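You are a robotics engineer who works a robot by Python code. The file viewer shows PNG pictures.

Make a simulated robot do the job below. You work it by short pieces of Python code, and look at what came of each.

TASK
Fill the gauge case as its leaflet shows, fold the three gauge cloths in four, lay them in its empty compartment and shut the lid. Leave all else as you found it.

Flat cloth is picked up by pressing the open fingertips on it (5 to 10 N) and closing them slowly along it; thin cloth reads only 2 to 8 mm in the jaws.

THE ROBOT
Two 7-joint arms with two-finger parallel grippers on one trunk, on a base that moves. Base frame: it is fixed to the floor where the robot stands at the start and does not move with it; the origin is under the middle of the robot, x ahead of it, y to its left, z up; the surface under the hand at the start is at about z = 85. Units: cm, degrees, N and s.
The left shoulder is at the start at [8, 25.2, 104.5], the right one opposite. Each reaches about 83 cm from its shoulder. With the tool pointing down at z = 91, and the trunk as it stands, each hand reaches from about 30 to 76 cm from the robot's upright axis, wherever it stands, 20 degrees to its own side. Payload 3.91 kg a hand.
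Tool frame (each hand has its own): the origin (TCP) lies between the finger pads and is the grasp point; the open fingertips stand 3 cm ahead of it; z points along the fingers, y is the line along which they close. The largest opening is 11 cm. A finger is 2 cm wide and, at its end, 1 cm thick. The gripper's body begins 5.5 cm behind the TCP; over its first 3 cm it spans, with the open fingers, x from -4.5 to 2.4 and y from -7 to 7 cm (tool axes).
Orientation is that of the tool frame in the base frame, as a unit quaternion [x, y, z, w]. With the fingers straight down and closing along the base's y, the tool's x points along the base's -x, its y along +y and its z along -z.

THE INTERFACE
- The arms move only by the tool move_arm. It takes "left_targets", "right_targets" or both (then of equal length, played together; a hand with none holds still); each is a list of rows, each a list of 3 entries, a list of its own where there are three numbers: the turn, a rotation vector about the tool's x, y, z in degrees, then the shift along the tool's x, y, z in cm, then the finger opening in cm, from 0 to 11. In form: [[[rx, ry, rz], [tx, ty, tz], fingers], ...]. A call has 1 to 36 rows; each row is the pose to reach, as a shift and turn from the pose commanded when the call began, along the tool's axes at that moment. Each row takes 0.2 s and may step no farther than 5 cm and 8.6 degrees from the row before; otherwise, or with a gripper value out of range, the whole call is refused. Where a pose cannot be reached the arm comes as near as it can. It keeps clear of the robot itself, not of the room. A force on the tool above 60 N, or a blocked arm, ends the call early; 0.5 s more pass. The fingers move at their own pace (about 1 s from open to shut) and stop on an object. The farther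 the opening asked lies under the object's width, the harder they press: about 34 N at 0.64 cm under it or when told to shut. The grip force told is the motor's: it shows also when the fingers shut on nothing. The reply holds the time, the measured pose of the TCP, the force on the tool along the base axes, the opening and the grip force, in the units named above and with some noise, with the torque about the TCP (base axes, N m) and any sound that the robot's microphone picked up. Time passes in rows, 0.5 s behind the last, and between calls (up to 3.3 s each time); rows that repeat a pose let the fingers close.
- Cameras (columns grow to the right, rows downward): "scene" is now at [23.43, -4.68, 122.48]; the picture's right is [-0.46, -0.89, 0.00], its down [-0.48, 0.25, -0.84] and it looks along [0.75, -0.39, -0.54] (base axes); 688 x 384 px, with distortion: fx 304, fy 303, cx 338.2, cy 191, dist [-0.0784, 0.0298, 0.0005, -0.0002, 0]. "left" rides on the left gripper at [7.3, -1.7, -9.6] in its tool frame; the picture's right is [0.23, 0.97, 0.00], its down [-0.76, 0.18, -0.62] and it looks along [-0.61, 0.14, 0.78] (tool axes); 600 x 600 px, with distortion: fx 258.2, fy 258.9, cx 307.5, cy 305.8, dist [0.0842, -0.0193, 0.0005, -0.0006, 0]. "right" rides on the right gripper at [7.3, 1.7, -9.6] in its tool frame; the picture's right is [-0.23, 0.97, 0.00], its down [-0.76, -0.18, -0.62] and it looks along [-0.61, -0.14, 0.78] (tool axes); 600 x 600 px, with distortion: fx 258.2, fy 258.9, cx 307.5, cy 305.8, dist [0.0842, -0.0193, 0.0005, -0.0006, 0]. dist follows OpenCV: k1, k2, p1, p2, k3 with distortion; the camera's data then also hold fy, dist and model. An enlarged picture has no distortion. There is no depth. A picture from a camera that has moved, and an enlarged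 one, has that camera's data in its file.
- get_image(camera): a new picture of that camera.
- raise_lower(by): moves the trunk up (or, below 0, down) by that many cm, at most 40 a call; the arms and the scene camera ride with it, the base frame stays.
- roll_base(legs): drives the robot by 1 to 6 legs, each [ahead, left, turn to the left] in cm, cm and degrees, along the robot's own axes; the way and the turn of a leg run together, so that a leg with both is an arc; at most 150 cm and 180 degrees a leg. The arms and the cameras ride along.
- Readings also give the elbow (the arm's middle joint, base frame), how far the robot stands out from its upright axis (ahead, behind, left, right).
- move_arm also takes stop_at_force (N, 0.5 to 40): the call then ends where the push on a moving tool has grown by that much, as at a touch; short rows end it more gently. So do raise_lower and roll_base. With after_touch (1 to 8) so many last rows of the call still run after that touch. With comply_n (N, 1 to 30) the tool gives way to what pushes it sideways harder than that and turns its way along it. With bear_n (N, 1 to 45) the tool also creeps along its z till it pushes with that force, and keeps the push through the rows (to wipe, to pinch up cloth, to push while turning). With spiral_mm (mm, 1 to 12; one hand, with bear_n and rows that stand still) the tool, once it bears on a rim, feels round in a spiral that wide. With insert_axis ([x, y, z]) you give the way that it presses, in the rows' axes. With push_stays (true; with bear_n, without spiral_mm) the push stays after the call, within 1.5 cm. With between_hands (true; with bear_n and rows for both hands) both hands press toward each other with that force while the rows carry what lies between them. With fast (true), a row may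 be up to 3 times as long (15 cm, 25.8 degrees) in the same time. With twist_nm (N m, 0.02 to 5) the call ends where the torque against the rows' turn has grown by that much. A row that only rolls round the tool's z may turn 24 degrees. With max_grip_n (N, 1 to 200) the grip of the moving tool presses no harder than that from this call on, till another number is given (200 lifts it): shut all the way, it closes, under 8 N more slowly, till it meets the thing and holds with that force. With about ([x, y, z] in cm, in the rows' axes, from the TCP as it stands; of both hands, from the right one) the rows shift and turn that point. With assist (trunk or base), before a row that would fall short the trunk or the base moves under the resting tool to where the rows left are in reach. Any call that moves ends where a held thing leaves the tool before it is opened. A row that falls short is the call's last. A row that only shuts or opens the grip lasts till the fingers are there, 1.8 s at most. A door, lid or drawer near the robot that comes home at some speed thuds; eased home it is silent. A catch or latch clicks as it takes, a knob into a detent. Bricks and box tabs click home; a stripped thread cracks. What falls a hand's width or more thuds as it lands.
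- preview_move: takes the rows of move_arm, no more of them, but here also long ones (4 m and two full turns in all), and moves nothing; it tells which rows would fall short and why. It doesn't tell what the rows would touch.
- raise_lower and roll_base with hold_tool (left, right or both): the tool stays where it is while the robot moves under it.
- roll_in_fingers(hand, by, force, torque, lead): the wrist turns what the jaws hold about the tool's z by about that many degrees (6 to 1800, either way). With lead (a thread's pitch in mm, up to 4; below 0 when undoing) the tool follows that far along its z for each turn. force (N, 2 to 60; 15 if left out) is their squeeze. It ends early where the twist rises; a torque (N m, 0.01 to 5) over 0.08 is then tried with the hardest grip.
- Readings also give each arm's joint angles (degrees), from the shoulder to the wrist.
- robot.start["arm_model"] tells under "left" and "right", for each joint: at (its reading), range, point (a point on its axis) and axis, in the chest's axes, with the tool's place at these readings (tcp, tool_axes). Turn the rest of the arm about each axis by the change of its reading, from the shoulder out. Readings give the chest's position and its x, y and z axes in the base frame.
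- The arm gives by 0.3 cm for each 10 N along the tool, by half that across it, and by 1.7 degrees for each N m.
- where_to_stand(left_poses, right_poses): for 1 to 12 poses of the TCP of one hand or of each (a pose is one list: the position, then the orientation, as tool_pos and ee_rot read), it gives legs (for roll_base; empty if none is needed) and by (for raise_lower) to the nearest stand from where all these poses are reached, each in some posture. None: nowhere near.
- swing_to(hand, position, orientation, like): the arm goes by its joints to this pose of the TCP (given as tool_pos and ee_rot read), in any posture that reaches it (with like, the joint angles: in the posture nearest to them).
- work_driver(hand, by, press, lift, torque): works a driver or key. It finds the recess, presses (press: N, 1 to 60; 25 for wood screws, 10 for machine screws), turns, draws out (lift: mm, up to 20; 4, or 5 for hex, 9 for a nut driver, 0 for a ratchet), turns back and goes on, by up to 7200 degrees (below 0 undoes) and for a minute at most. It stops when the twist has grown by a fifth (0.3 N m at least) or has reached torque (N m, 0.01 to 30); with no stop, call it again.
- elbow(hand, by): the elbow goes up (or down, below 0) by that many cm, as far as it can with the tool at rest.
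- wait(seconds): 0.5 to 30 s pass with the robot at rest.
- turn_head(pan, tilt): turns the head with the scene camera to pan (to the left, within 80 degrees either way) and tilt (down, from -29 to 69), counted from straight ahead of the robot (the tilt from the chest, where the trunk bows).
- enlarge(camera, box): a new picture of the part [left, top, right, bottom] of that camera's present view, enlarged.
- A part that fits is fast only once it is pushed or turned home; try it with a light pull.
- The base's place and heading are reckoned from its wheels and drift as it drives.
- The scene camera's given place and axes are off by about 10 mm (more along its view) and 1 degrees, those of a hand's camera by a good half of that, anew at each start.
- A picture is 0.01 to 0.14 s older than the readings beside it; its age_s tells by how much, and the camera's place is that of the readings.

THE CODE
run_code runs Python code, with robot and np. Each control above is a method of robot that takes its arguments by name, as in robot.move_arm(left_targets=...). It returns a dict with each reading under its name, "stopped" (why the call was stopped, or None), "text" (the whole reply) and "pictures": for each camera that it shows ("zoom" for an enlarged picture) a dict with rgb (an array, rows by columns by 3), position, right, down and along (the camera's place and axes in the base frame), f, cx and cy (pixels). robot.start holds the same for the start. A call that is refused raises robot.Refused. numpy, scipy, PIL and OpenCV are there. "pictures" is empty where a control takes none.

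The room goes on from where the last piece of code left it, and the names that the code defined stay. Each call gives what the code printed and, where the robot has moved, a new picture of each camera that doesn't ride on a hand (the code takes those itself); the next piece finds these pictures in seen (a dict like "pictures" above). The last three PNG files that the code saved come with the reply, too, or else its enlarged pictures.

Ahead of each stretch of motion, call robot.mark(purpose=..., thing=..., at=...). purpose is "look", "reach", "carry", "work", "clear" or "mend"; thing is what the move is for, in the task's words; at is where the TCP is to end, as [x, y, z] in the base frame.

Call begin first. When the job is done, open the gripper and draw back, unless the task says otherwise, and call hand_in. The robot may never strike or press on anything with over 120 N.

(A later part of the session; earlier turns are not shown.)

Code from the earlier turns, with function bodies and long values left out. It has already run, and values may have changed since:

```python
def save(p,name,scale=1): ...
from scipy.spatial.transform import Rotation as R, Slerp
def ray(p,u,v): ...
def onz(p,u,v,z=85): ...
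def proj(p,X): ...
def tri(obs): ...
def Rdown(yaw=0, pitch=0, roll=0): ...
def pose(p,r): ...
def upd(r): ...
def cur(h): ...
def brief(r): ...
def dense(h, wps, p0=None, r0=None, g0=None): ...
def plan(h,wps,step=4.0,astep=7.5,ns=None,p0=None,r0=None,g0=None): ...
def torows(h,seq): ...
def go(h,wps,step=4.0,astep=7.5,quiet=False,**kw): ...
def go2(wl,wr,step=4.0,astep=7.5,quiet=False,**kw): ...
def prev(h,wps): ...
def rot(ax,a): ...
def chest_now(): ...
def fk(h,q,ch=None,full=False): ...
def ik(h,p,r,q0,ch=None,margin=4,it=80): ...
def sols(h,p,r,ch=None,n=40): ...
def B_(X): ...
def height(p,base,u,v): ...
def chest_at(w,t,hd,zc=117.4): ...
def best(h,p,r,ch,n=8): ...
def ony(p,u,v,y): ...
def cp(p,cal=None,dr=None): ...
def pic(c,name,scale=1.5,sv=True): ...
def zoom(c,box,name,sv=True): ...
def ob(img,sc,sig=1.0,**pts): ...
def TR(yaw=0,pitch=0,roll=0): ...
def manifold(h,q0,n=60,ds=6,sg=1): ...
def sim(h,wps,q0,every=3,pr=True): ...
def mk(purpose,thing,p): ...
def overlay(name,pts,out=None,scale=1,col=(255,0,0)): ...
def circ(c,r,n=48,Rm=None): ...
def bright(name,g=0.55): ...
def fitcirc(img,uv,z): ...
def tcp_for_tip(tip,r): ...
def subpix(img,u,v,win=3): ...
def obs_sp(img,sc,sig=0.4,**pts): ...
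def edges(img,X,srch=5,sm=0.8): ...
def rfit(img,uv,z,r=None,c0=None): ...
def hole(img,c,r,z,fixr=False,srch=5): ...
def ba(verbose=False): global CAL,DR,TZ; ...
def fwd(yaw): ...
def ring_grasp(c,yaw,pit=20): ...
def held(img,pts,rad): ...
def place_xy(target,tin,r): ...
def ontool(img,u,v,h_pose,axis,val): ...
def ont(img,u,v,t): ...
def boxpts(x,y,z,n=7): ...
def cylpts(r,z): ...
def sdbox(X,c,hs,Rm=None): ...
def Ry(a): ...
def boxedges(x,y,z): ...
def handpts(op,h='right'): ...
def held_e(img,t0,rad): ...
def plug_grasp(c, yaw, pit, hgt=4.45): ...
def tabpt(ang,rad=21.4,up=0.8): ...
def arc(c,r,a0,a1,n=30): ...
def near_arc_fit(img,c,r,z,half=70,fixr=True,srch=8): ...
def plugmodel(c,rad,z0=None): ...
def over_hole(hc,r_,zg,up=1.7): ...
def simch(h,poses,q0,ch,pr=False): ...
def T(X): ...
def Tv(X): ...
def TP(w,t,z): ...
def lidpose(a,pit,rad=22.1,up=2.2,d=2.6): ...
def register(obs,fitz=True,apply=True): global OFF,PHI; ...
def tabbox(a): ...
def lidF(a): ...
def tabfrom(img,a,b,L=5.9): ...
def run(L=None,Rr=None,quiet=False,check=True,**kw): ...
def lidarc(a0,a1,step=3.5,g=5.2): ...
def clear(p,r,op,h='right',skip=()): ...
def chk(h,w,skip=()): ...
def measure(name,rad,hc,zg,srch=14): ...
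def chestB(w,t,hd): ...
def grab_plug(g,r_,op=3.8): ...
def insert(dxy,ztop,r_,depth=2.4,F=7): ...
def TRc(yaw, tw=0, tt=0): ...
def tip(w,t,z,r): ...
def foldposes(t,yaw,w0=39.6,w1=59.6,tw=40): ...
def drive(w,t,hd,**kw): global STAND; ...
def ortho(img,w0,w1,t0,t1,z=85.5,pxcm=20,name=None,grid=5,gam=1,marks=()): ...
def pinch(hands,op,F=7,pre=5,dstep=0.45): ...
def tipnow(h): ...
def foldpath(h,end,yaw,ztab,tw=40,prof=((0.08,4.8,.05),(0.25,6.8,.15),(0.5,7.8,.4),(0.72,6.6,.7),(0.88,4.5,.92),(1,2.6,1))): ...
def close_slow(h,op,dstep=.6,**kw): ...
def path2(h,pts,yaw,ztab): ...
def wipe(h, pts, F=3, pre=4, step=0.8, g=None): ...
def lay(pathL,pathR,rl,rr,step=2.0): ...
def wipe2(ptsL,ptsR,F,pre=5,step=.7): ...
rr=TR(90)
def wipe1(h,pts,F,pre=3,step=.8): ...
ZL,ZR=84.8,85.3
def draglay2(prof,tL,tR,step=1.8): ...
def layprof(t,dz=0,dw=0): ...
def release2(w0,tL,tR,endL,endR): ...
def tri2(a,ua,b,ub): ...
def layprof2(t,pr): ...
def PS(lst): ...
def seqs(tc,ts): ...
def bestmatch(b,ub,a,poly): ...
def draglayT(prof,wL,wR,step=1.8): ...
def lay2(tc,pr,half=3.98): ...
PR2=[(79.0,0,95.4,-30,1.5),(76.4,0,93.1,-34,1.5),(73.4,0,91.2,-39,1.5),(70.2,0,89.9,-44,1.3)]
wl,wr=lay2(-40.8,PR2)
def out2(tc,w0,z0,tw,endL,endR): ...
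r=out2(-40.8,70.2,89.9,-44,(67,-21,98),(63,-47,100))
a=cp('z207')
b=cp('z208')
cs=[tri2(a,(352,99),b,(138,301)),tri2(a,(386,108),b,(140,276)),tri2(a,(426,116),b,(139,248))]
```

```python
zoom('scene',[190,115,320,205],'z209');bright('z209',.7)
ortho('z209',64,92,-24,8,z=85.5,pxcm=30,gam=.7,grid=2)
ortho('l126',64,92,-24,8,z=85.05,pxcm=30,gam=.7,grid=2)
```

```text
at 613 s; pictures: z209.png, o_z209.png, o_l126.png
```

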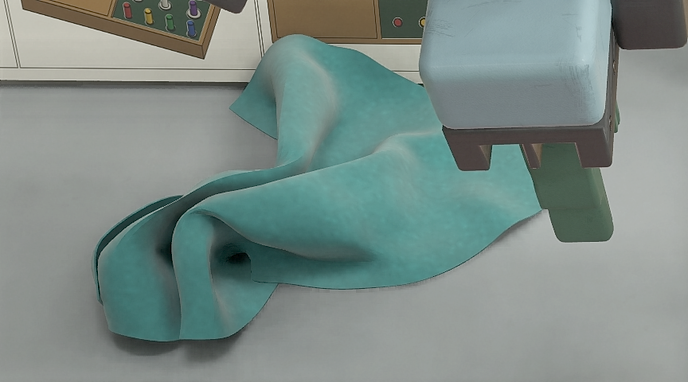

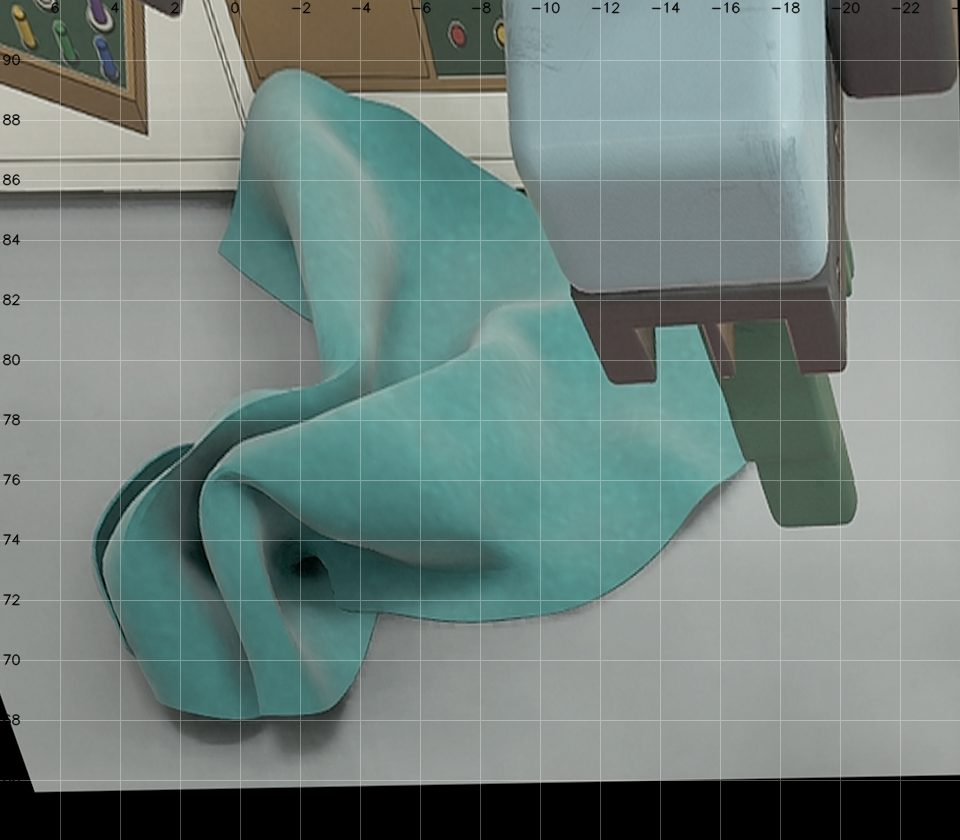

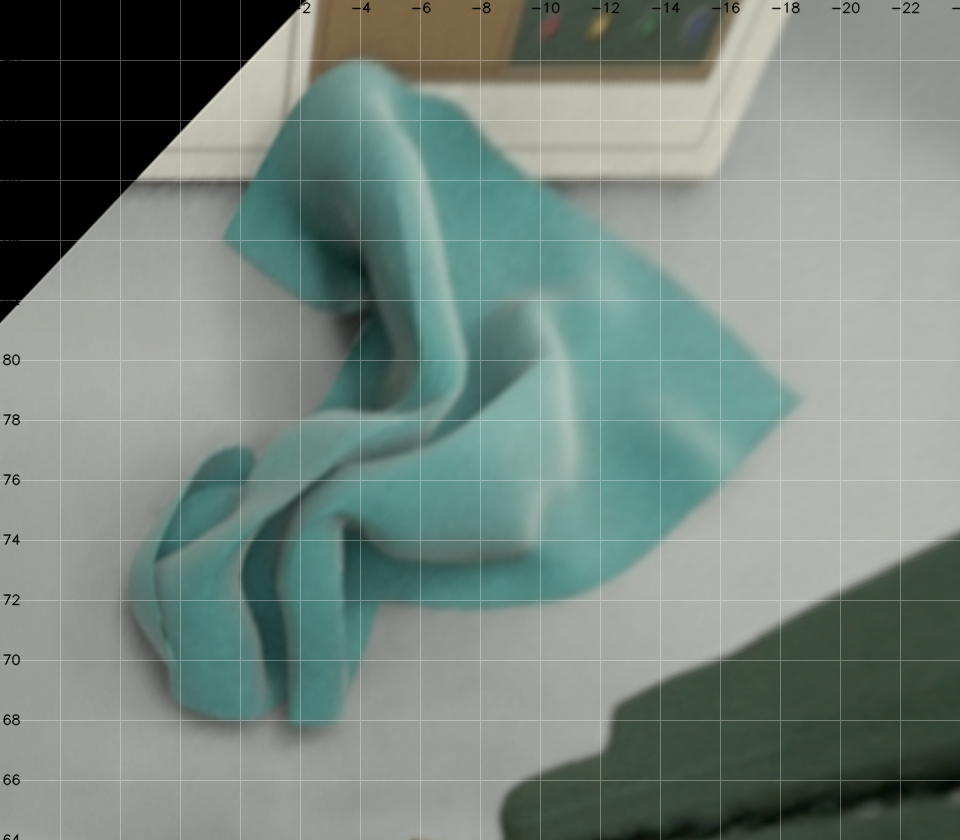

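```python
eA=np.array([.63,.777]);nA=np.array([-.777,.63]);A=np.array([78.5,-18.5]);cA=A+1.9*eA+3.3*nA;print(cA)
rA=TR(51)
for sh in (0,-3,-6):
    wr=[(tip(72,-26+sh,97,TRc(65,-5)),TRc(65,-5),4,3.5),(tip(cA[0],cA[1]+sh,ZR+3,rA),rA,4,3),(tip(cA[0],cA[1]+sh,ZR,rA),rA,4,3)]
    wl=[(tip(57,-5+sh,99,TRc(-90,0,35)),TRc(-90,0,35),3.2,3.5),(tip(54,-4+sh,100,TRc(-90,0,60)),TRc(-90,0,60),3.2,3.5),(tip(54,-4+sh,100,TRc(-90,0,62)),TRc(-90,0,62),3.2,3.5)]
    _,c1=plan('left',wl);_,c2=plan('right',wr);ns=[max(x,y) for x,y in zip(c1,c2)]
    print(sh,sum(ns),robot.preview_move(left_targets=torows('left',plan('left',wl,ns=ns)[0]),right_targets=torows('right',plan('right',wr,ns=ns)[0]))['text'][:300])
```

```text
[ 77.13 -14.94]
0 14 right hand would fall short: row 12, 13, 14 (row 12: the arm would meet the robot's body; short by 1.8 cm and 2.0 degrees; no clear posture reaches the last pose from here; it does with the base 0.0 cm ahead and 10.0 to the left and the trunk moved by -15.0; with assist the robot looks for a place f
-3 13 right hand would fall short: row 12, 13 (row 12: the arm would meet the robot's body; short by 2.0 cm and 2.0 degrees; no clear posture reaches the last pose from here; it does with the base 0.0 cm ahead and 10.0 to the left and the trunk moved by -15.0; with assist the robot looks for a place from 
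-6 13 right hand would fall short: row 13 (row 13: the arm would meet the robot's body; short by 1.0 cm and 0.0 degrees; the last pose is in reach with the trunk moved by -5.0 cm; with assist the robot looks for a place from which the rows are in reach)
at 613 s; pictures: scene
```

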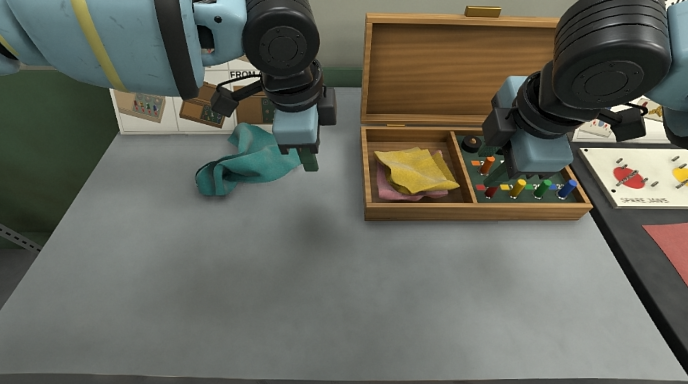

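```python
dA=np.array([-.707,.707]);eA=np.array([.66,.75]);cA=A+1.9*dA+3.3*eA;print(cA)
lA=TR(-222)
mk('reach','teal gauge cloth',tip(*cA,ZL+.8,lA))
wl=[(tip(73,-18,96,TRc(-160,-5)),TRc(-160,-5),4,3.5),(tip(cA[0]-.5,cA[1]-.3,ZL+6,lA),lA,4,3),(tip(*cA,ZL+3,lA),lA,4,2)]
rq=TRc(90,0,-60)
wr=[(tip(58,-42,101,TRc(90,-5,-30)),TRc(90,-5,-30),3.2,3.5),(tip(55,-39,101.5,TRc(90,0,-55)),TRc(90,0,-55),3.2,3.5),(tip(55,-38.5,101.5,rq),rq,3.2,3.5)]
chk('left',wl)
r=go2(wl,wr,astep=8.3,quiet=True)
pic('left','l210');ortho('l210',70,88,-24,-4,z=85.05,pxcm=40,gam=.7,grid=2,marks=[tipnow('left')]);print(tipnow('left'))
```

```text
[ 79.33 -14.68]
clear {'leaf': 4.5}
Traceback (most recent call last):
  File "code258", line 8, in <module>
    r=go2(wl,wr,astep=8.3,quiet=True)
  File "code5", line 66, in go2
    return run(plan('left',wl,ns=ns)[0],plan('right',wr,ns=ns)[0],quiet=quiet,**kw)
  File "code88", line 12, in run
    if 'every row is in reach' not in t: raise RuntimeError(t)
                                         ^^^^^^^^^^^^^^^^^^^^^
RuntimeError: left hand would fall short: row 17, 18, 19 (row 17: joint 7 at its end (1 is at the shoulder); short by 0.7 cm and 5.0 degrees; another posture of the arm reaches the last pose; with assist the robot looks for a place from which the rows are in reach)
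at 613 s; pictures: scene
```

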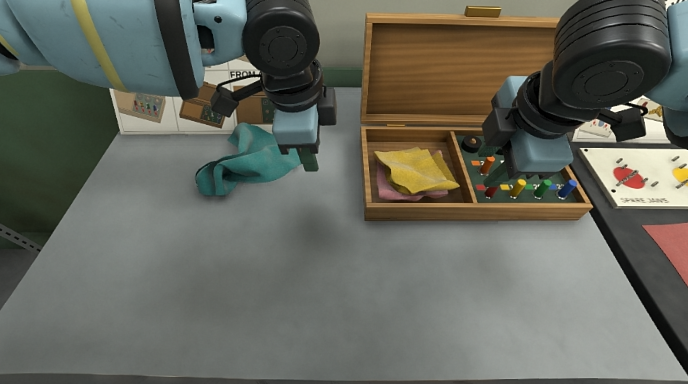

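```python
cA=np.array([79.0,-14.4]);lA=TR(-207)
mk('reach','teal gauge cloth',tip(*cA,ZL+.8,lA))
wl=[(tip(73,-18,96,TRc(-152,-5)),TRc(-152,-5),4,3.5),(tip(cA[0]-.5,cA[1]-.3,ZL+6,lA),lA,4,3),(tip(*cA,ZL+3,lA),lA,4,2)]
chk('left',wl)
r=go2(wl,wr,astep=8.3,quiet=True)
pic('left','l210');ortho('l210',70,88,-24,-4,z=85.05,pxcm=40,gam=.7,grid=2,marks=[tipnow('left')]);print(tipnow('left'))
```

```text
clear {'leaf': 3.7}
[ 79.07 -14.35  87.89]
at 617 s; pictures: scene, l210.png, o_l210.png
```

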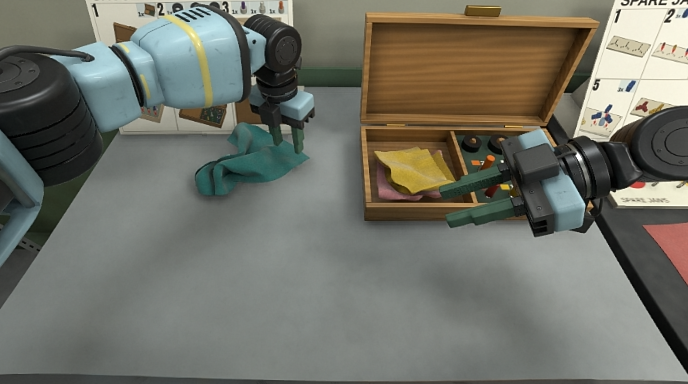

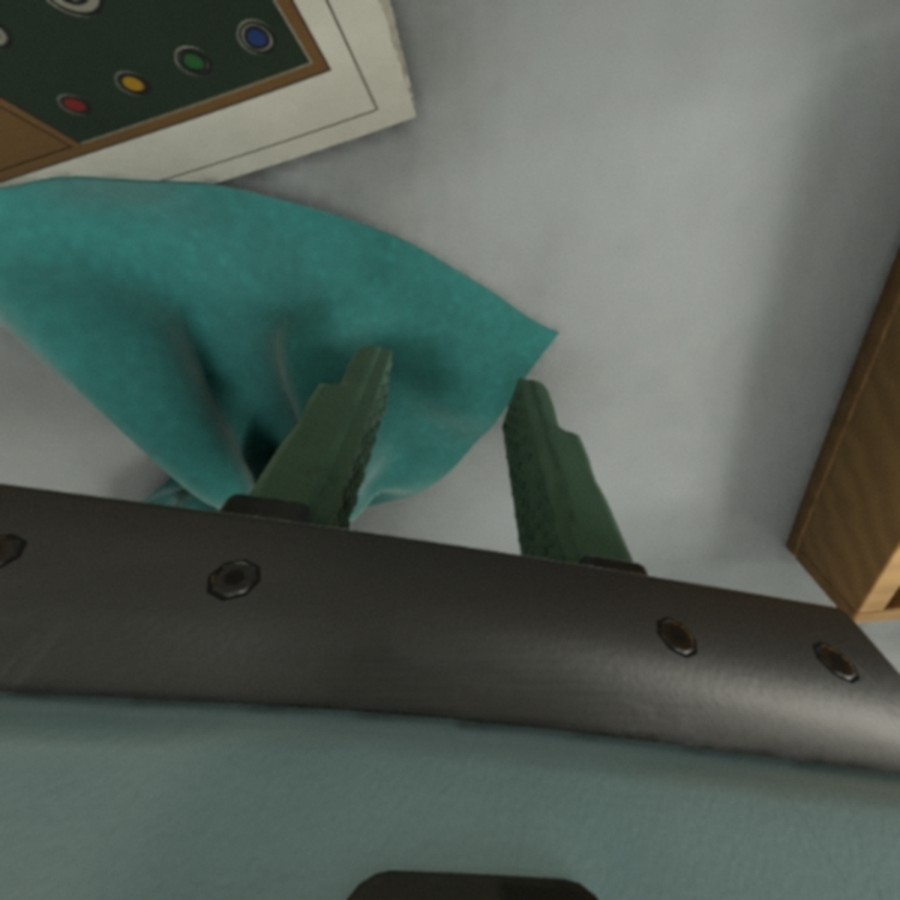

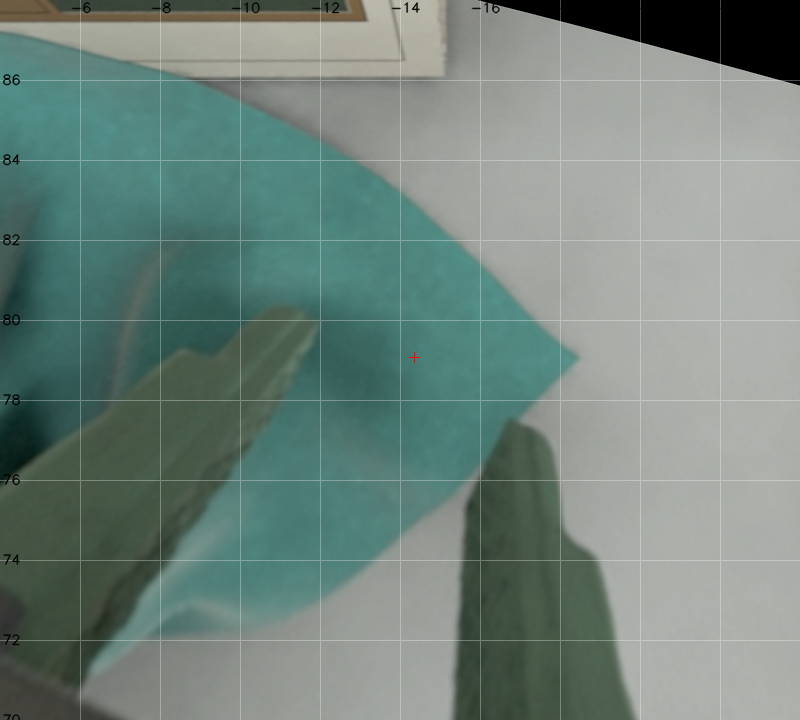

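```python
w=[(tip(79.85,-14.65,ZL+.9,lA),lA,4,1.2)];chk('left',w)
r=go('left',w,quiet=True)
r=pinch(['left'],4.0,F=7,pre=4)
pic('left','l211')
```

```text
clear {'leaf': 1.9}
left tip [ 79.89 -14.72  85.08] w 0.77 g 22.0 F [0.4, -0.4, 7.7]
None ['stops so far: 1']
at 621 s; pictures: scene, l211.png
```

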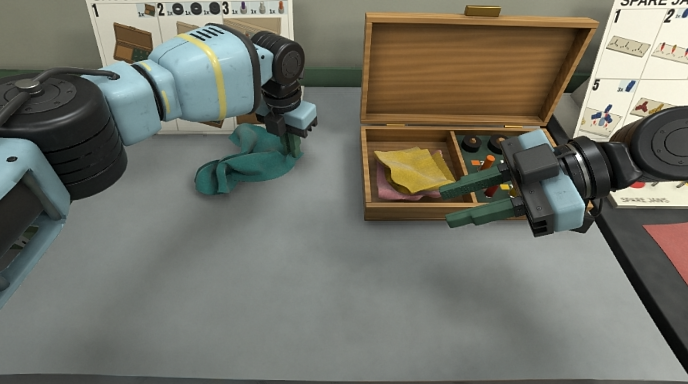

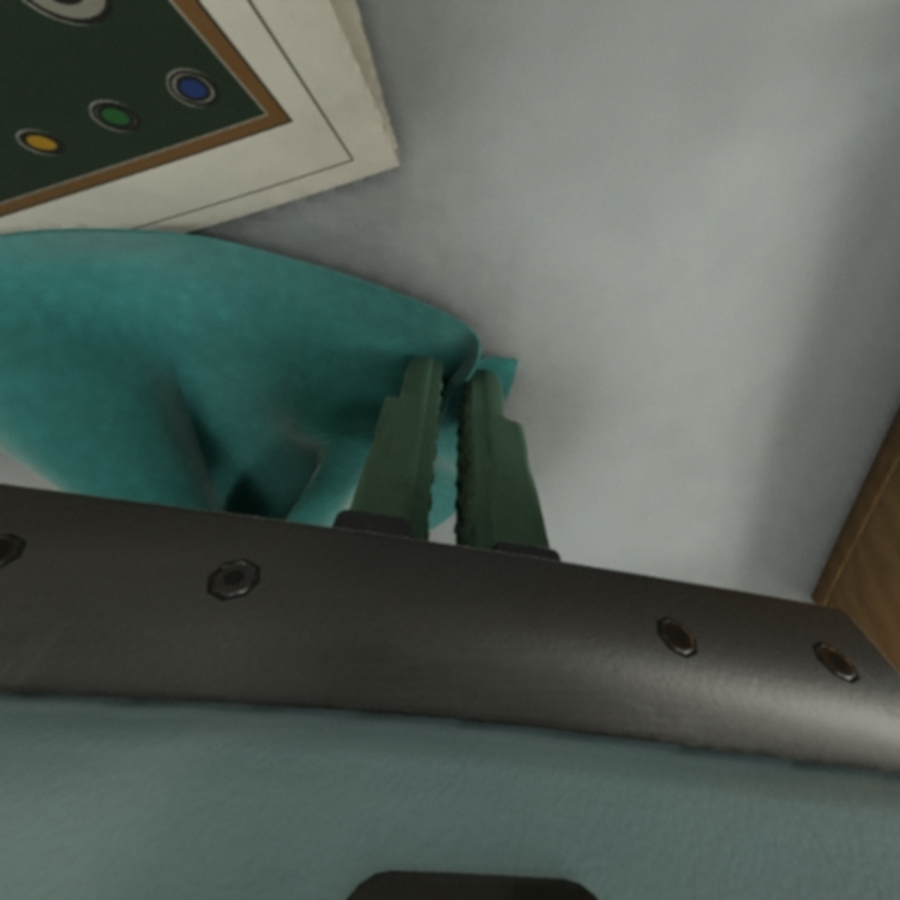

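```python
l5=TR(-200)
mk('carry','teal gauge cloth',tip(60,-23,119,TRc(-170,-18)))
r=go('left',[(tip(79.3,-15,ZL+1.8,lA),lA,0,.8),(tip(74,-17,ZL+5,l5),l5,0,1.5)],quiet=True);print(r['left_gripper_width'],r['left_grip_force'])
zoom('left',[225,170,385,330],'z212');bright('z212',.55)
```

```text
0.18 34.6
at 623 s; pictures: scene, z212.png
```

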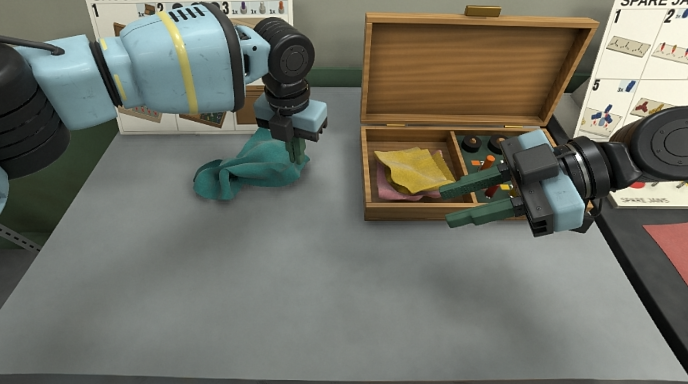

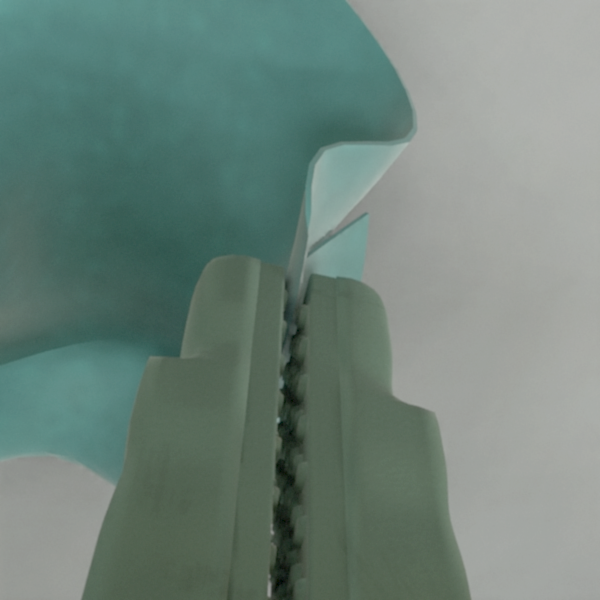

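```python
l6=TRc(-190,-8);l7=TRc(-170,-18);rh2=TRc(90,0,-72)
r=go2([(tip(69,-16,101,l6),l6,0,2.6),(tip(59,-22,119,l7),l7,0,2.6)],[(tip(55,-37,101.2,TRc(90,0,-66)),TRc(90,0,-66),3.2,2),(tip(55,-35,100.7,rh2),rh2,3.2,2)],quiet=True);print(r['left_gripper_width'])
upd(robot.wait(seconds=1.5))
zoom('right',[185,110,425,350],'z213');bright('z213',.6);zoom('scene',[240,50,400,270],'z214');bright('z214',.6);pic('left','l214');bright('l214',.7)
```

```text
0.18
at 629 s; pictures: scene, z213.png, z214.png, l214.png
```

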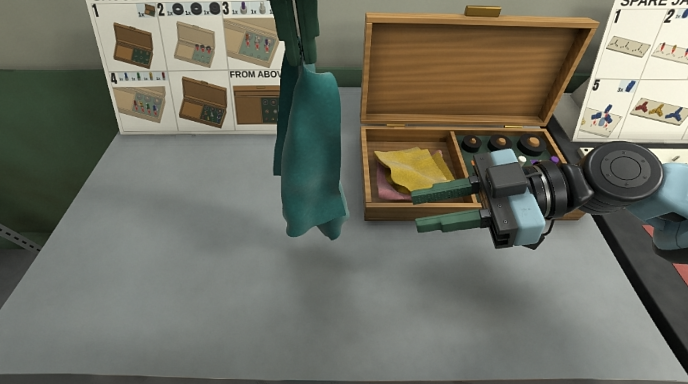

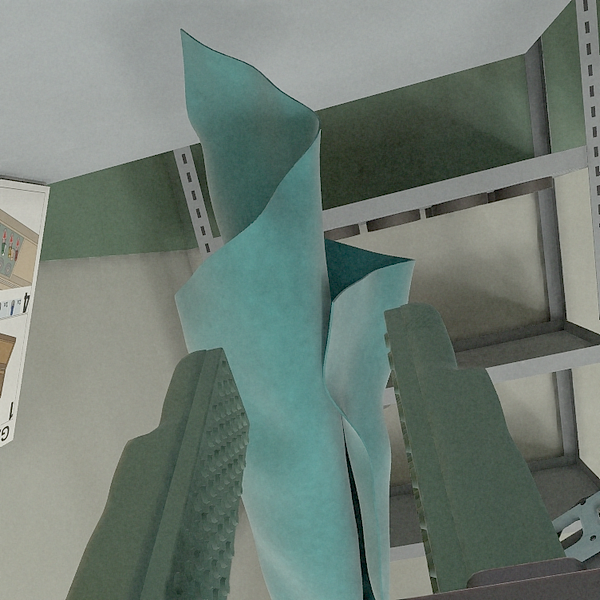

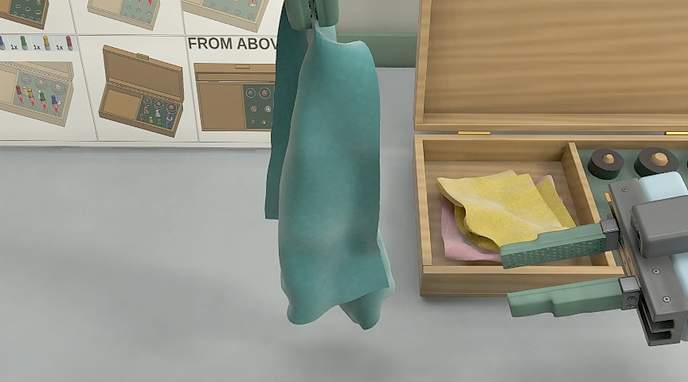

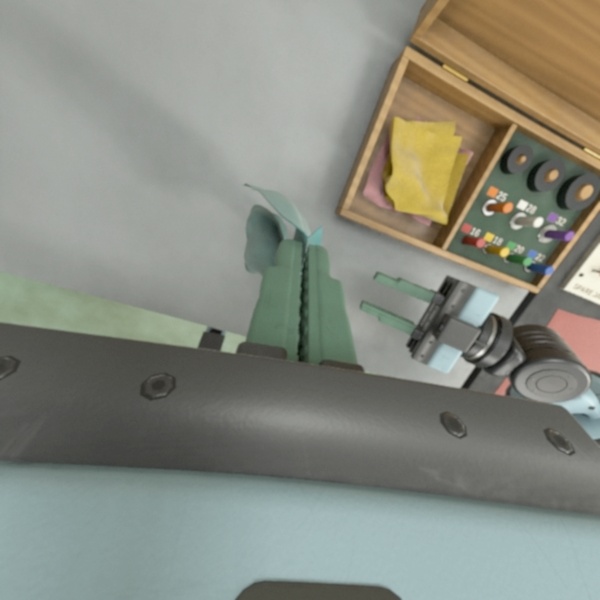

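```python
a=cp('z214');b=cp('z213')
print('corner',tri2(a,(388,286),b,(332,302)),'lobe',tri2(a,(293,323),b,(413,261)))
edge=[(372,55),(378,90),(380,160),(379,200),(378,235),(383,260),(388,286),(340,303),(315,318),(293,323)]
for ub in [(332,302),(327,350),(325,390),(343,420),(355,480),(370,280)]: print(ub,bestmatch(b,ub,a,edge))
back=[(378,235),(388,255),(394,285),(385,300),(378,322),(368,329),(340,305)]
for ub in [(320,135),(322,220),(326,270),(260,215),(176,298),(181,29)]: print('sheet',ub,bestmatch(b,ub,a,back))
for ub in [(320,135),(322,220),(326,270),(326,330)]:
    o,d=ray(b,*ub);o=T(o);d=Tv(d);print(ub,[np.round(o+d*(t_-o[1])/d[1],1).tolist() for t_ in(-27,-25,-23)])
print(tipnow('right'))
```

```text
corner (array([ 54.7, -26. , 100.3]), np.float64(0.12)) lobe (array([ 51.5, -19.2, 100.1]), np.float64(0.03))
(332, 302) (array([ 54.8, -26. , 100.4]), np.float64(0.03), array([388., 284.]))
(327, 350) (array([ 55.3, -25.7, 101.9]), np.float64(0.01), array([384., 266.]))
(325, 390) (array([ 55.7, -25.4, 103.3]), np.float64(0.01), array([381., 251.]))
(343, 420) (array([ 55.3, -25.4, 104.6]), np.float64(0.02), array([380., 244.]))
(355, 480) (array([ 55.3, -25.2, 107. ]), np.float64(0.0), array([378., 222.]))
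(370, 280) (array([ 53.4, -22.9, 100.2]), np.float64(0.01), array([346., 301.]))
sheet (320, 135) (array([ 54.2, -25. ,  95.3]), np.float64(0.01), array([375., 324.]))
sheet (322, 220) (array([ 54.6, -25.7,  97.8]), np.float64(0.03), array([384., 304.]))
sheet (326, 270) (array([ 54.8, -26.2,  99.3]), np.float64(0.01), array([390., 292.]))
sheet (260, 215) (array([ 56.4, -26.4,  97.2]), np.float64(0.01), array([392., 288.]))
sheet (176, 298) (array([ 60.1, -25.3,  99.1]), np.float64(0.03), array([379., 238.]))
sheet (181, 29) (array([ 57.6, -25.6,  91.7]), np.float64(0.04), array([382., 309.]))
(320, 135) [[54.1, -27.0, 95.5], [54.2, -25.0, 95.3], [54.2, -23.0, 95.1]]
(322, 220) [[54.5, -27.0, 97.8], [54.6, -25.0, 97.8], [54.7, -23.0, 97.7]]
(326, 270) [[54.7, -27.0, 99.3], [54.8, -25.0, 99.4], [55.0, -23.0, 99.5]]
(326, 330) [[55.1, -27.0, 101.1], [55.3, -25.0, 101.3], [55.4, -23.0, 101.6]]
[ 55.02 -34.99 100.66]
at 629 s; pictures: none, as the robot has not moved
```

```python
rh3=R.from_euler('z',20,degrees=True)*TRc(90,0,-72);print(Tv(rh3.apply([0,0,1])))
mk('reach','teal gauge cloth',tip(53.3,-23.6,100.8,rh3))
r=go('right',[(tip(55.6,-30.5,101.5,rh3),rh3,2.8,2),(tip(54.6,-27.3,101.1,rh3),rh3,2.8,1.0)],quiet=True)
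zoom('right',[205,150,405,350],'z215');bright('z215',.6);zoom('scene',[270,160,400,270],'z216');bright('z216',.6)
```

```text
[-0.33  0.89 -0.31]
at 631 s; pictures: scene, z215.png, z216.png
```

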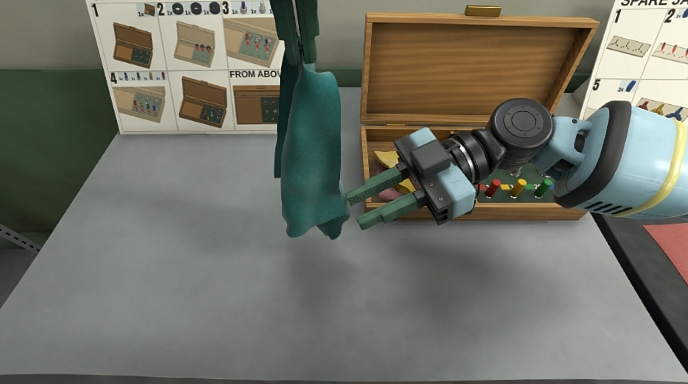

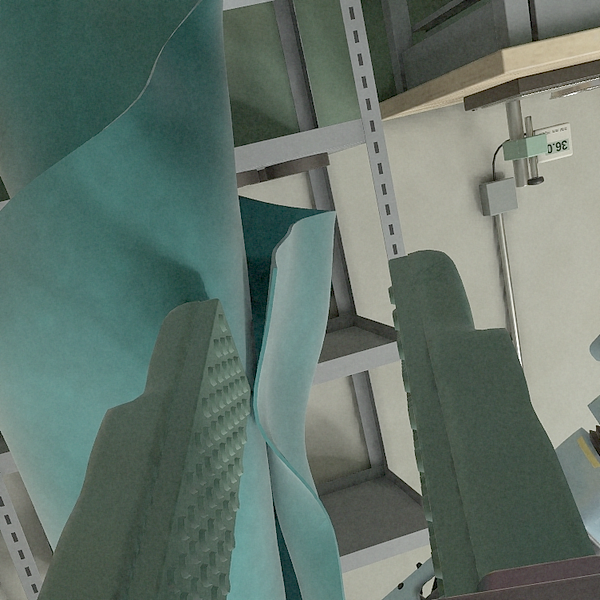

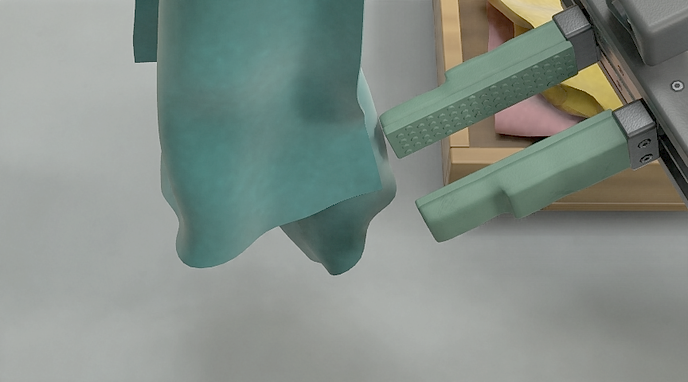

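```python
u=np.array([-.34,.94]);n=np.array([.94,.34]);c0=np.array([54.6,-27.3])
P1=c0-0.25*n+1.0*u;P2=c0-0.1*n+2.3*u;P3=c0+0.5*n+3.8*u
r=go('right',[(tip(*P1,101.0,rh3),rh3,2.8,.7),(tip(*P2,100.9,rh3),rh3,2.8,.7),(tip(*P3,100.9,rh3),rh3,2.8,.7)],quiet=True)
zoom('right',[205,150,405,350],'z217');bright('z217',.6);zoom('scene',[260,160,390,270],'z218');bright('z218',.6)
```

```text
at 634 s; pictures: scene, z217.png, z218.png
```

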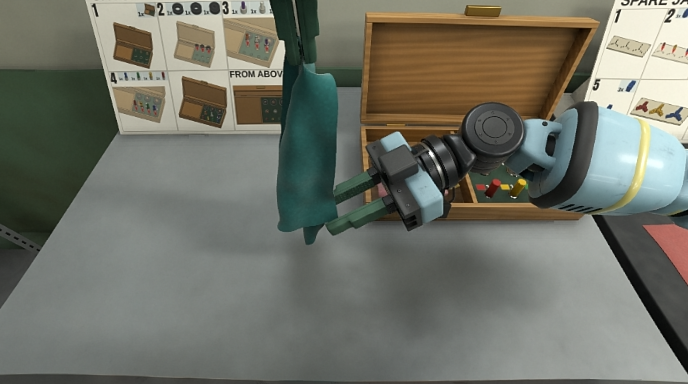

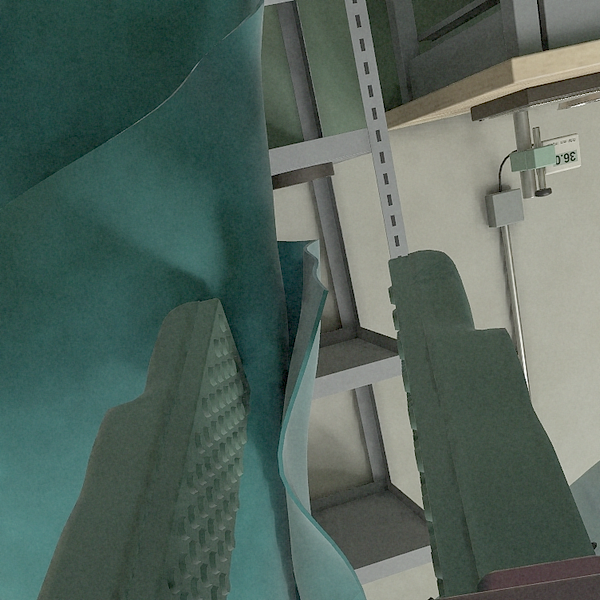

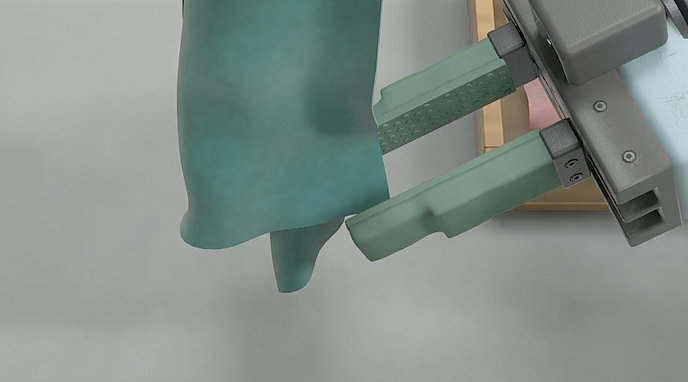

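```python
P4=c0+0.5*n+4.2*u
r=go('right',[(tip(*P4,101.0,rh3),rh3,2.2,.7)],quiet=True)
close_slow('right',2.2,dstep=.9)
zoom('right',[205,150,405,350],'z219');bright('z219',.6);zoom('scene',[260,160,390,270],'z220');bright('z220',.6)
```

```text
right w 0.18 g 34.0 F [1.5, -0.5, 0.4] None
at 636 s; pictures: scene, z219.png, z220.png
```

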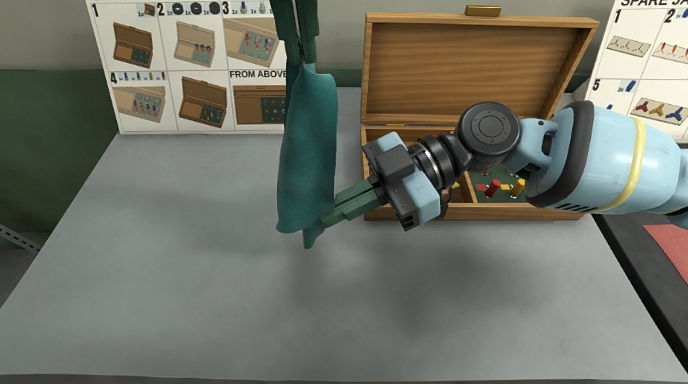

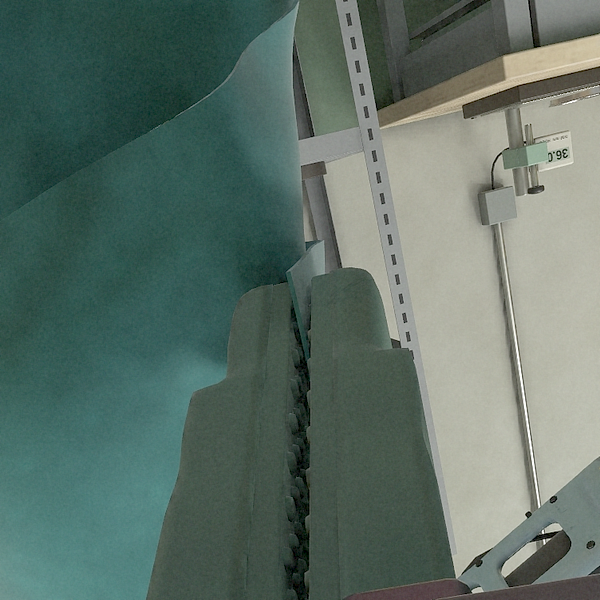

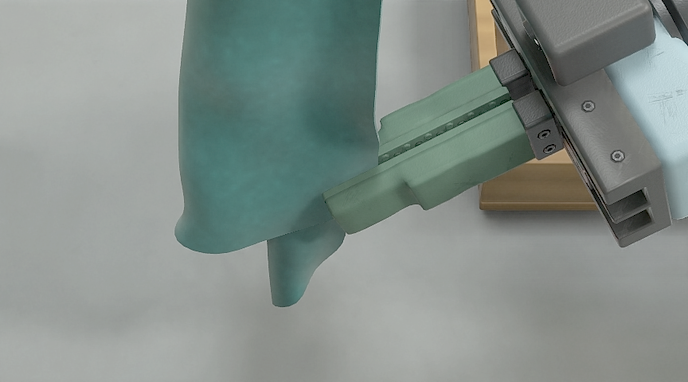

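```python
wl=[];wr=[]
for k,(th,M,d) in enumerate([(18,(56,-22.3,110.2),9.35),(42,(54.5,-21,111),9.5),(66,(52,-18.8,111.3),9.65),(90,(48.5,-16.5,111.3),9.8)]):
    s=th/90;u=np.array([-0.28*(1-s),-np.sin(np.radians(th)),-np.cos(np.radians(th))]);u/=np.linalg.norm(u)
    b=R.from_euler('z',20*(1-s),degrees=True)*TRc(90,6*s,-72*(1-s)+14*s);a=TRc(-170+80*min(1,s*1.3),-18+24*s)
    pr=np.array(M)+d*u;pl=np.array(M)-d*u
    wl.append((tip(*(pl-[0,0,.5*s]),a),a,0,2.2));wr.append((tip(*pr,b),b,0,2.2))
mk('work','teal gauge cloth',wr[-1][0])
r=go2(wl,wr,quiet=True);print(r['left_gripper_width'],r['right_gripper_width'],tipnow('left'),tipnow('right'))
zoom('scene',[60,150,400,330],'z221');bright('z221',.65);pic('left','l221');bright('l221',.7);pic('right','r221');bright('r221',.7)
```

```text
0.18 0.18 [ 48.55  -6.6  110.81] [ 48.42 -26.3  111.33]
at 642 s; pictures: scene, z221.png, l221.png, r221.png
```

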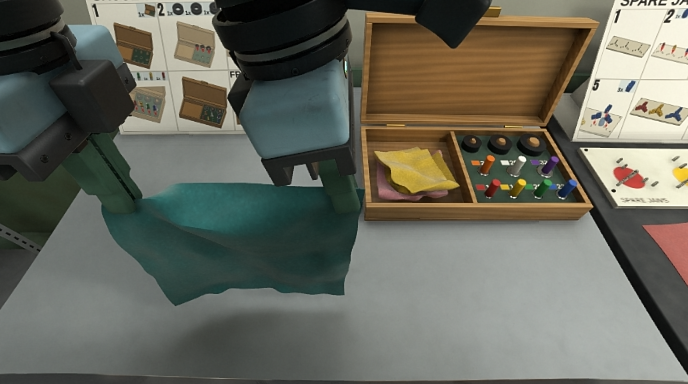

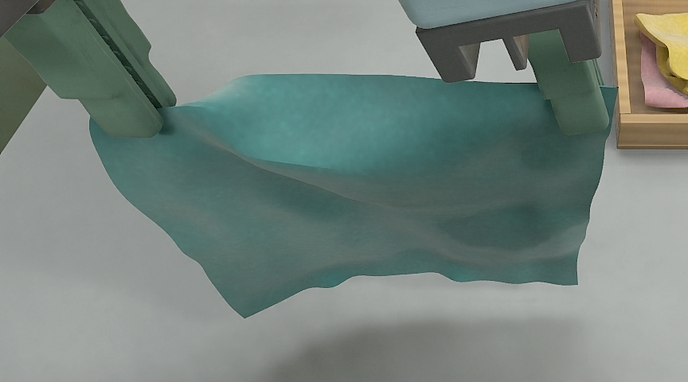

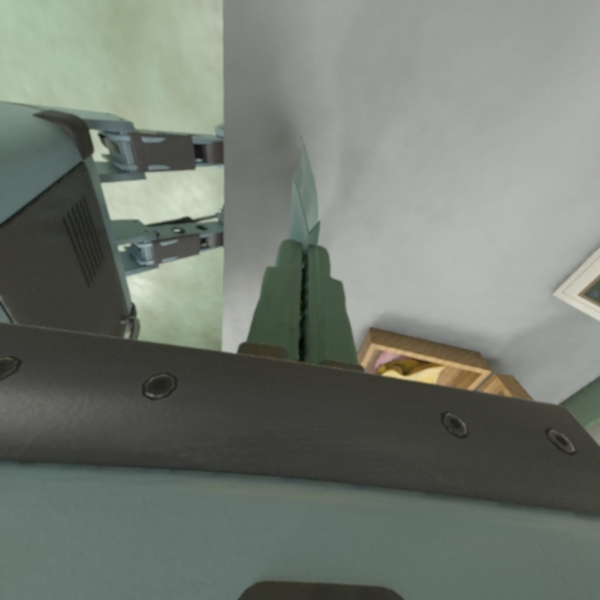

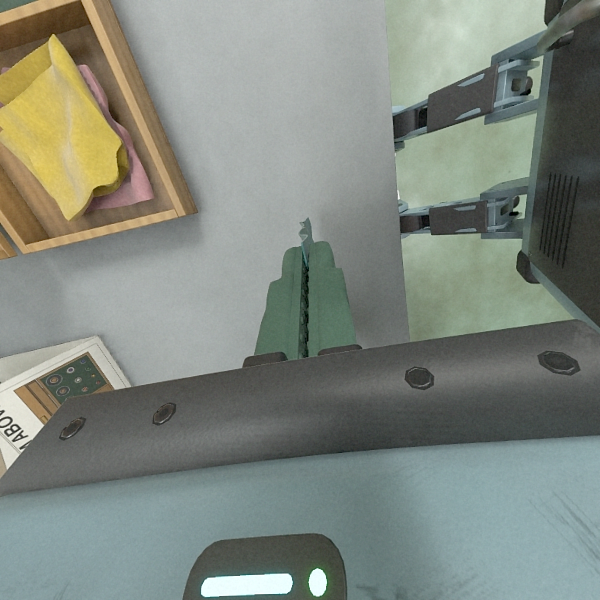

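```python
prof=[(45,110.5,8),(44.6,108,8),(48.5,104,8),(56,97.5,8),(64,91.3,6),(71.5,87.4,4)]
wl=[(tip(w_-2.3*(i/5),-5.9,z-.5-1.6*(1-i/5),TRc(-90,tw*(1-i/5))),TRc(-90,tw*(1-i/5)),0,2.0) for i,(w_,z,tw) in enumerate(prof)]
wr=[(tip(w_,-26.1,z-.4*(i/5),TRc(90,tw,12-6*i/5)),TRc(90,tw,12-6*i/5),0,2.0) for i,(w_,z,tw) in enumerate(prof)]
mk('work','teal gauge cloth',wr[-1][0])
r=go2(wl,wr,quiet=True);print(r['left_gripper_width'],r['right_gripper_width'],tipnow('left'),tipnow('right'))
zoom('scene',[185,150,405,340],'z222');bright('z222',.75);pic('left','l222');bright('l222',.7);pic('right','r222');bright('r222',.7)
```

```text
0.18 0.18 [69.26 -5.88 86.85] [ 71.44 -26.14  86.87]
at 647 s; pictures: scene, z222.png, l222.png, r222.png
```

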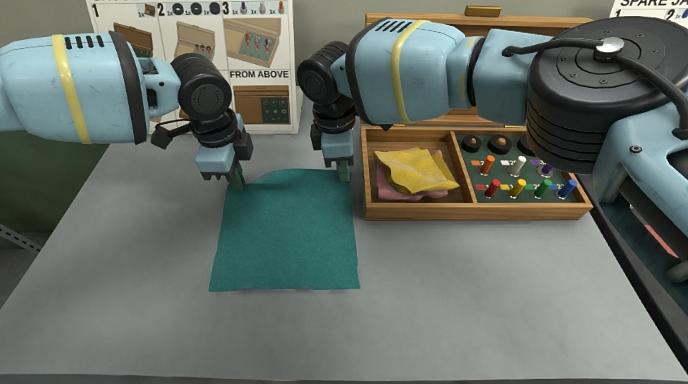

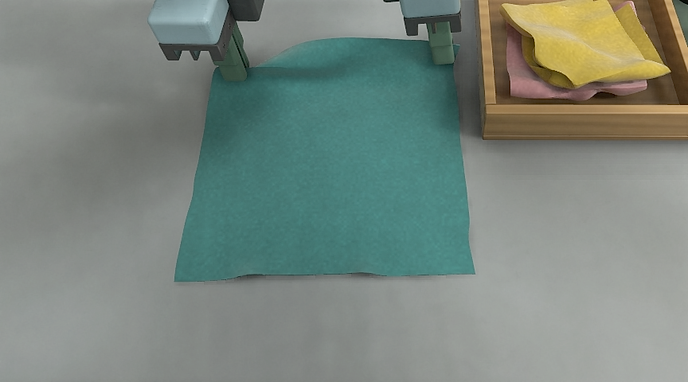

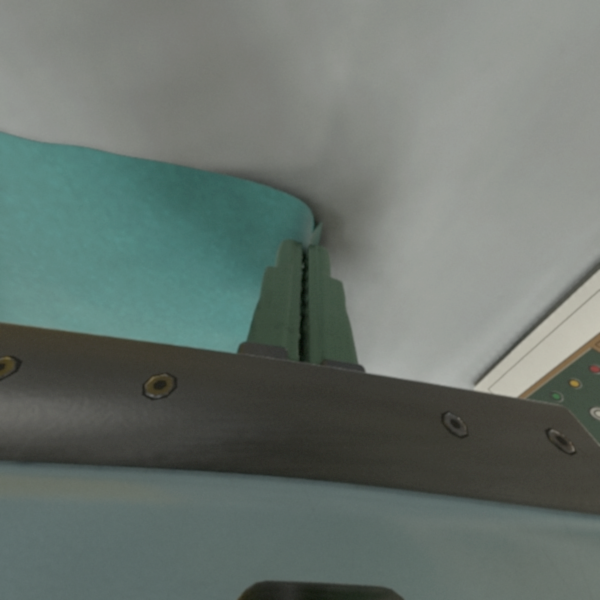

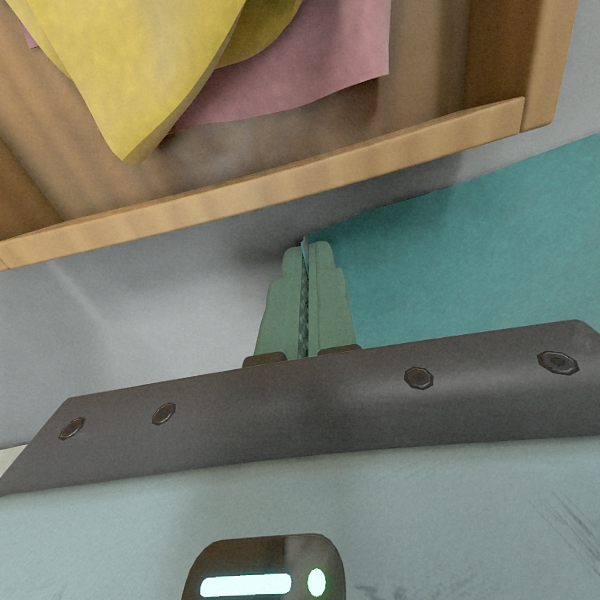

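```python
a=TRc(-90,0);b=TRc(90,4,4)
mk('clear','teal gauge cloth',tip(58,-31,ZR+8,rr))
wl=[(tip(69.6,-5.9,ZL+2.1,a),a,2.4,.3),(tip(69.8,-5.8,ZL+6,a),a,2.6,2),(tip(66,0,ZL+8,TR(-120)),TR(-120),4,3)]
wr=[(tip(71.8,-26.1,ZR+1.7,b),b,1.4,.3),(tip(71.8,-26.1,ZR+6.5,b),b,1.8,2),(tip(56,-32,ZR+9,TR(55)),TR(55),4,3)]
r=go2(wl,wr,quiet=True)
zoom('scene',[185,150,405,340],'z223');bright('z223',.75);ortho('z223',45,79,-34,2,z=85.5,pxcm=28,gam=.8,grid=2)
```

```text
at 650 s; pictures: scene, z223.png, o_z223.png
```

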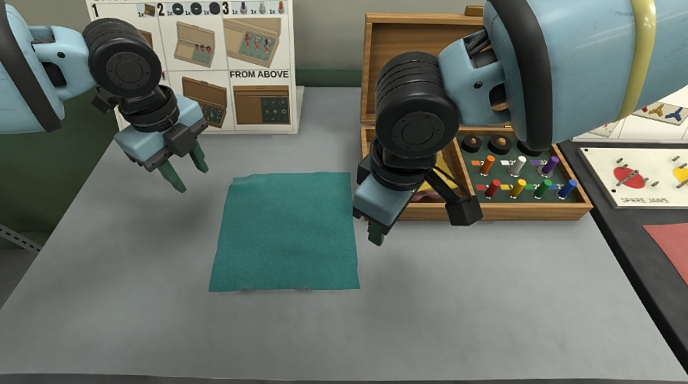

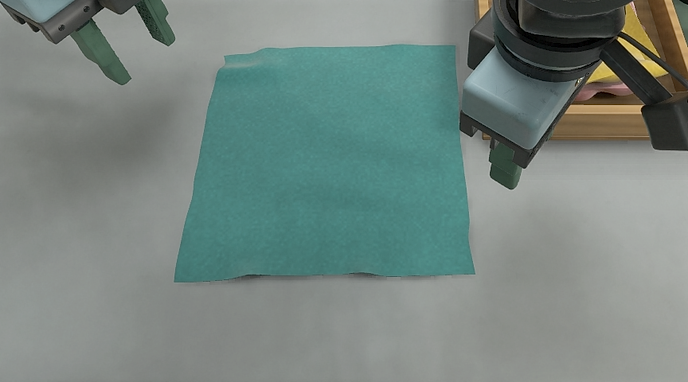

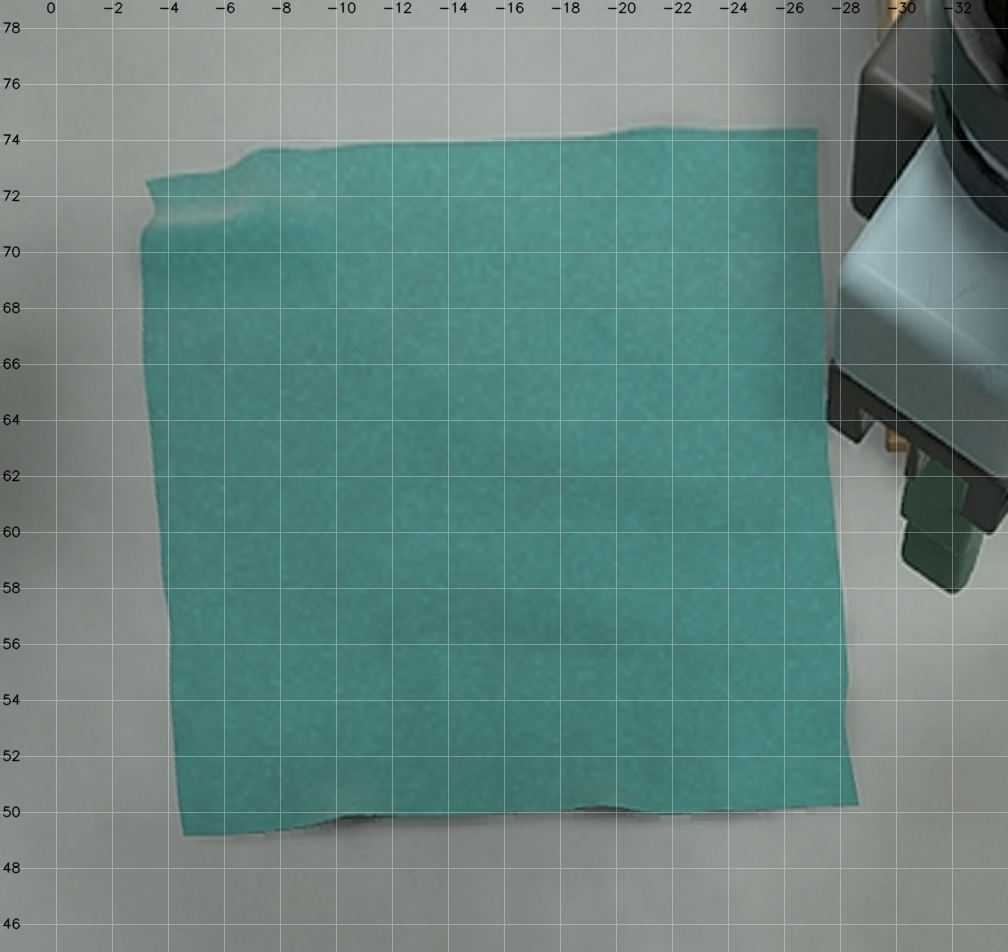

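```python
lf=TR(-177);rn=TR(3);l180=TR(-180);r0=TR(0)
def pv2(wl,wr):
    _,c1=plan('left',wl);_,c2=plan('right',wr);ns=[max(x,y) for x,y in zip(c1,c2)]
    sl=plan('left',wl,ns=ns)[0];sr=plan('right',wr,ns=ns)[0];idx=np.unique(np.linspace(0,len(sl)-1,min(len(sl),36)).round().astype(int))
    return robot.preview_move(left_targets=torows('left',[sl[i] for i in idx]),right_targets=torows('right',[sr[i] for i in idx]))['text'][:400]
al=[(tip(71.8,-14,ZL+6,lf),lf,4,3),(tip(71.8,-15.2,ZL+2.8,lf),lf,4,2)];ar=[(tip(52.1,-17.5,ZR+6,rn),rn,4,3),(tip(52.1,-16.35,ZR+2.8,rn),rn,4,2)]
for t0,t1 in((-27,-14.5),(-12,-25)):
    wl=al+[(tip(71.8,-15.2,ZL,lf),lf,4,3),(tip(67.4,t0,ZL+14.5,l180),l180,0,4),(tip(67.4,t1,ZL+1.4,l180),l180,0,4),(tip(67.4,t1+np.sign(t1-t0),ZL+5,l180),l180,0,4)]
    wr=ar+[(tip(52.1,-16.35,ZR,rn),rn,4,3),(tip(47.6,t0,ZR+14.5,r0),r0,0,4),(tip(47.6,t1,ZR+1.4,r0),r0,0,4),(tip(47.6,t1+np.sign(t1-t0),ZR+5,r0),r0,0,4)]
    print(t0,pv2(wl,wr))
```

```text
-27 every row is in reach
-12 every row is in reach
at 650 s; pictures: scene
```

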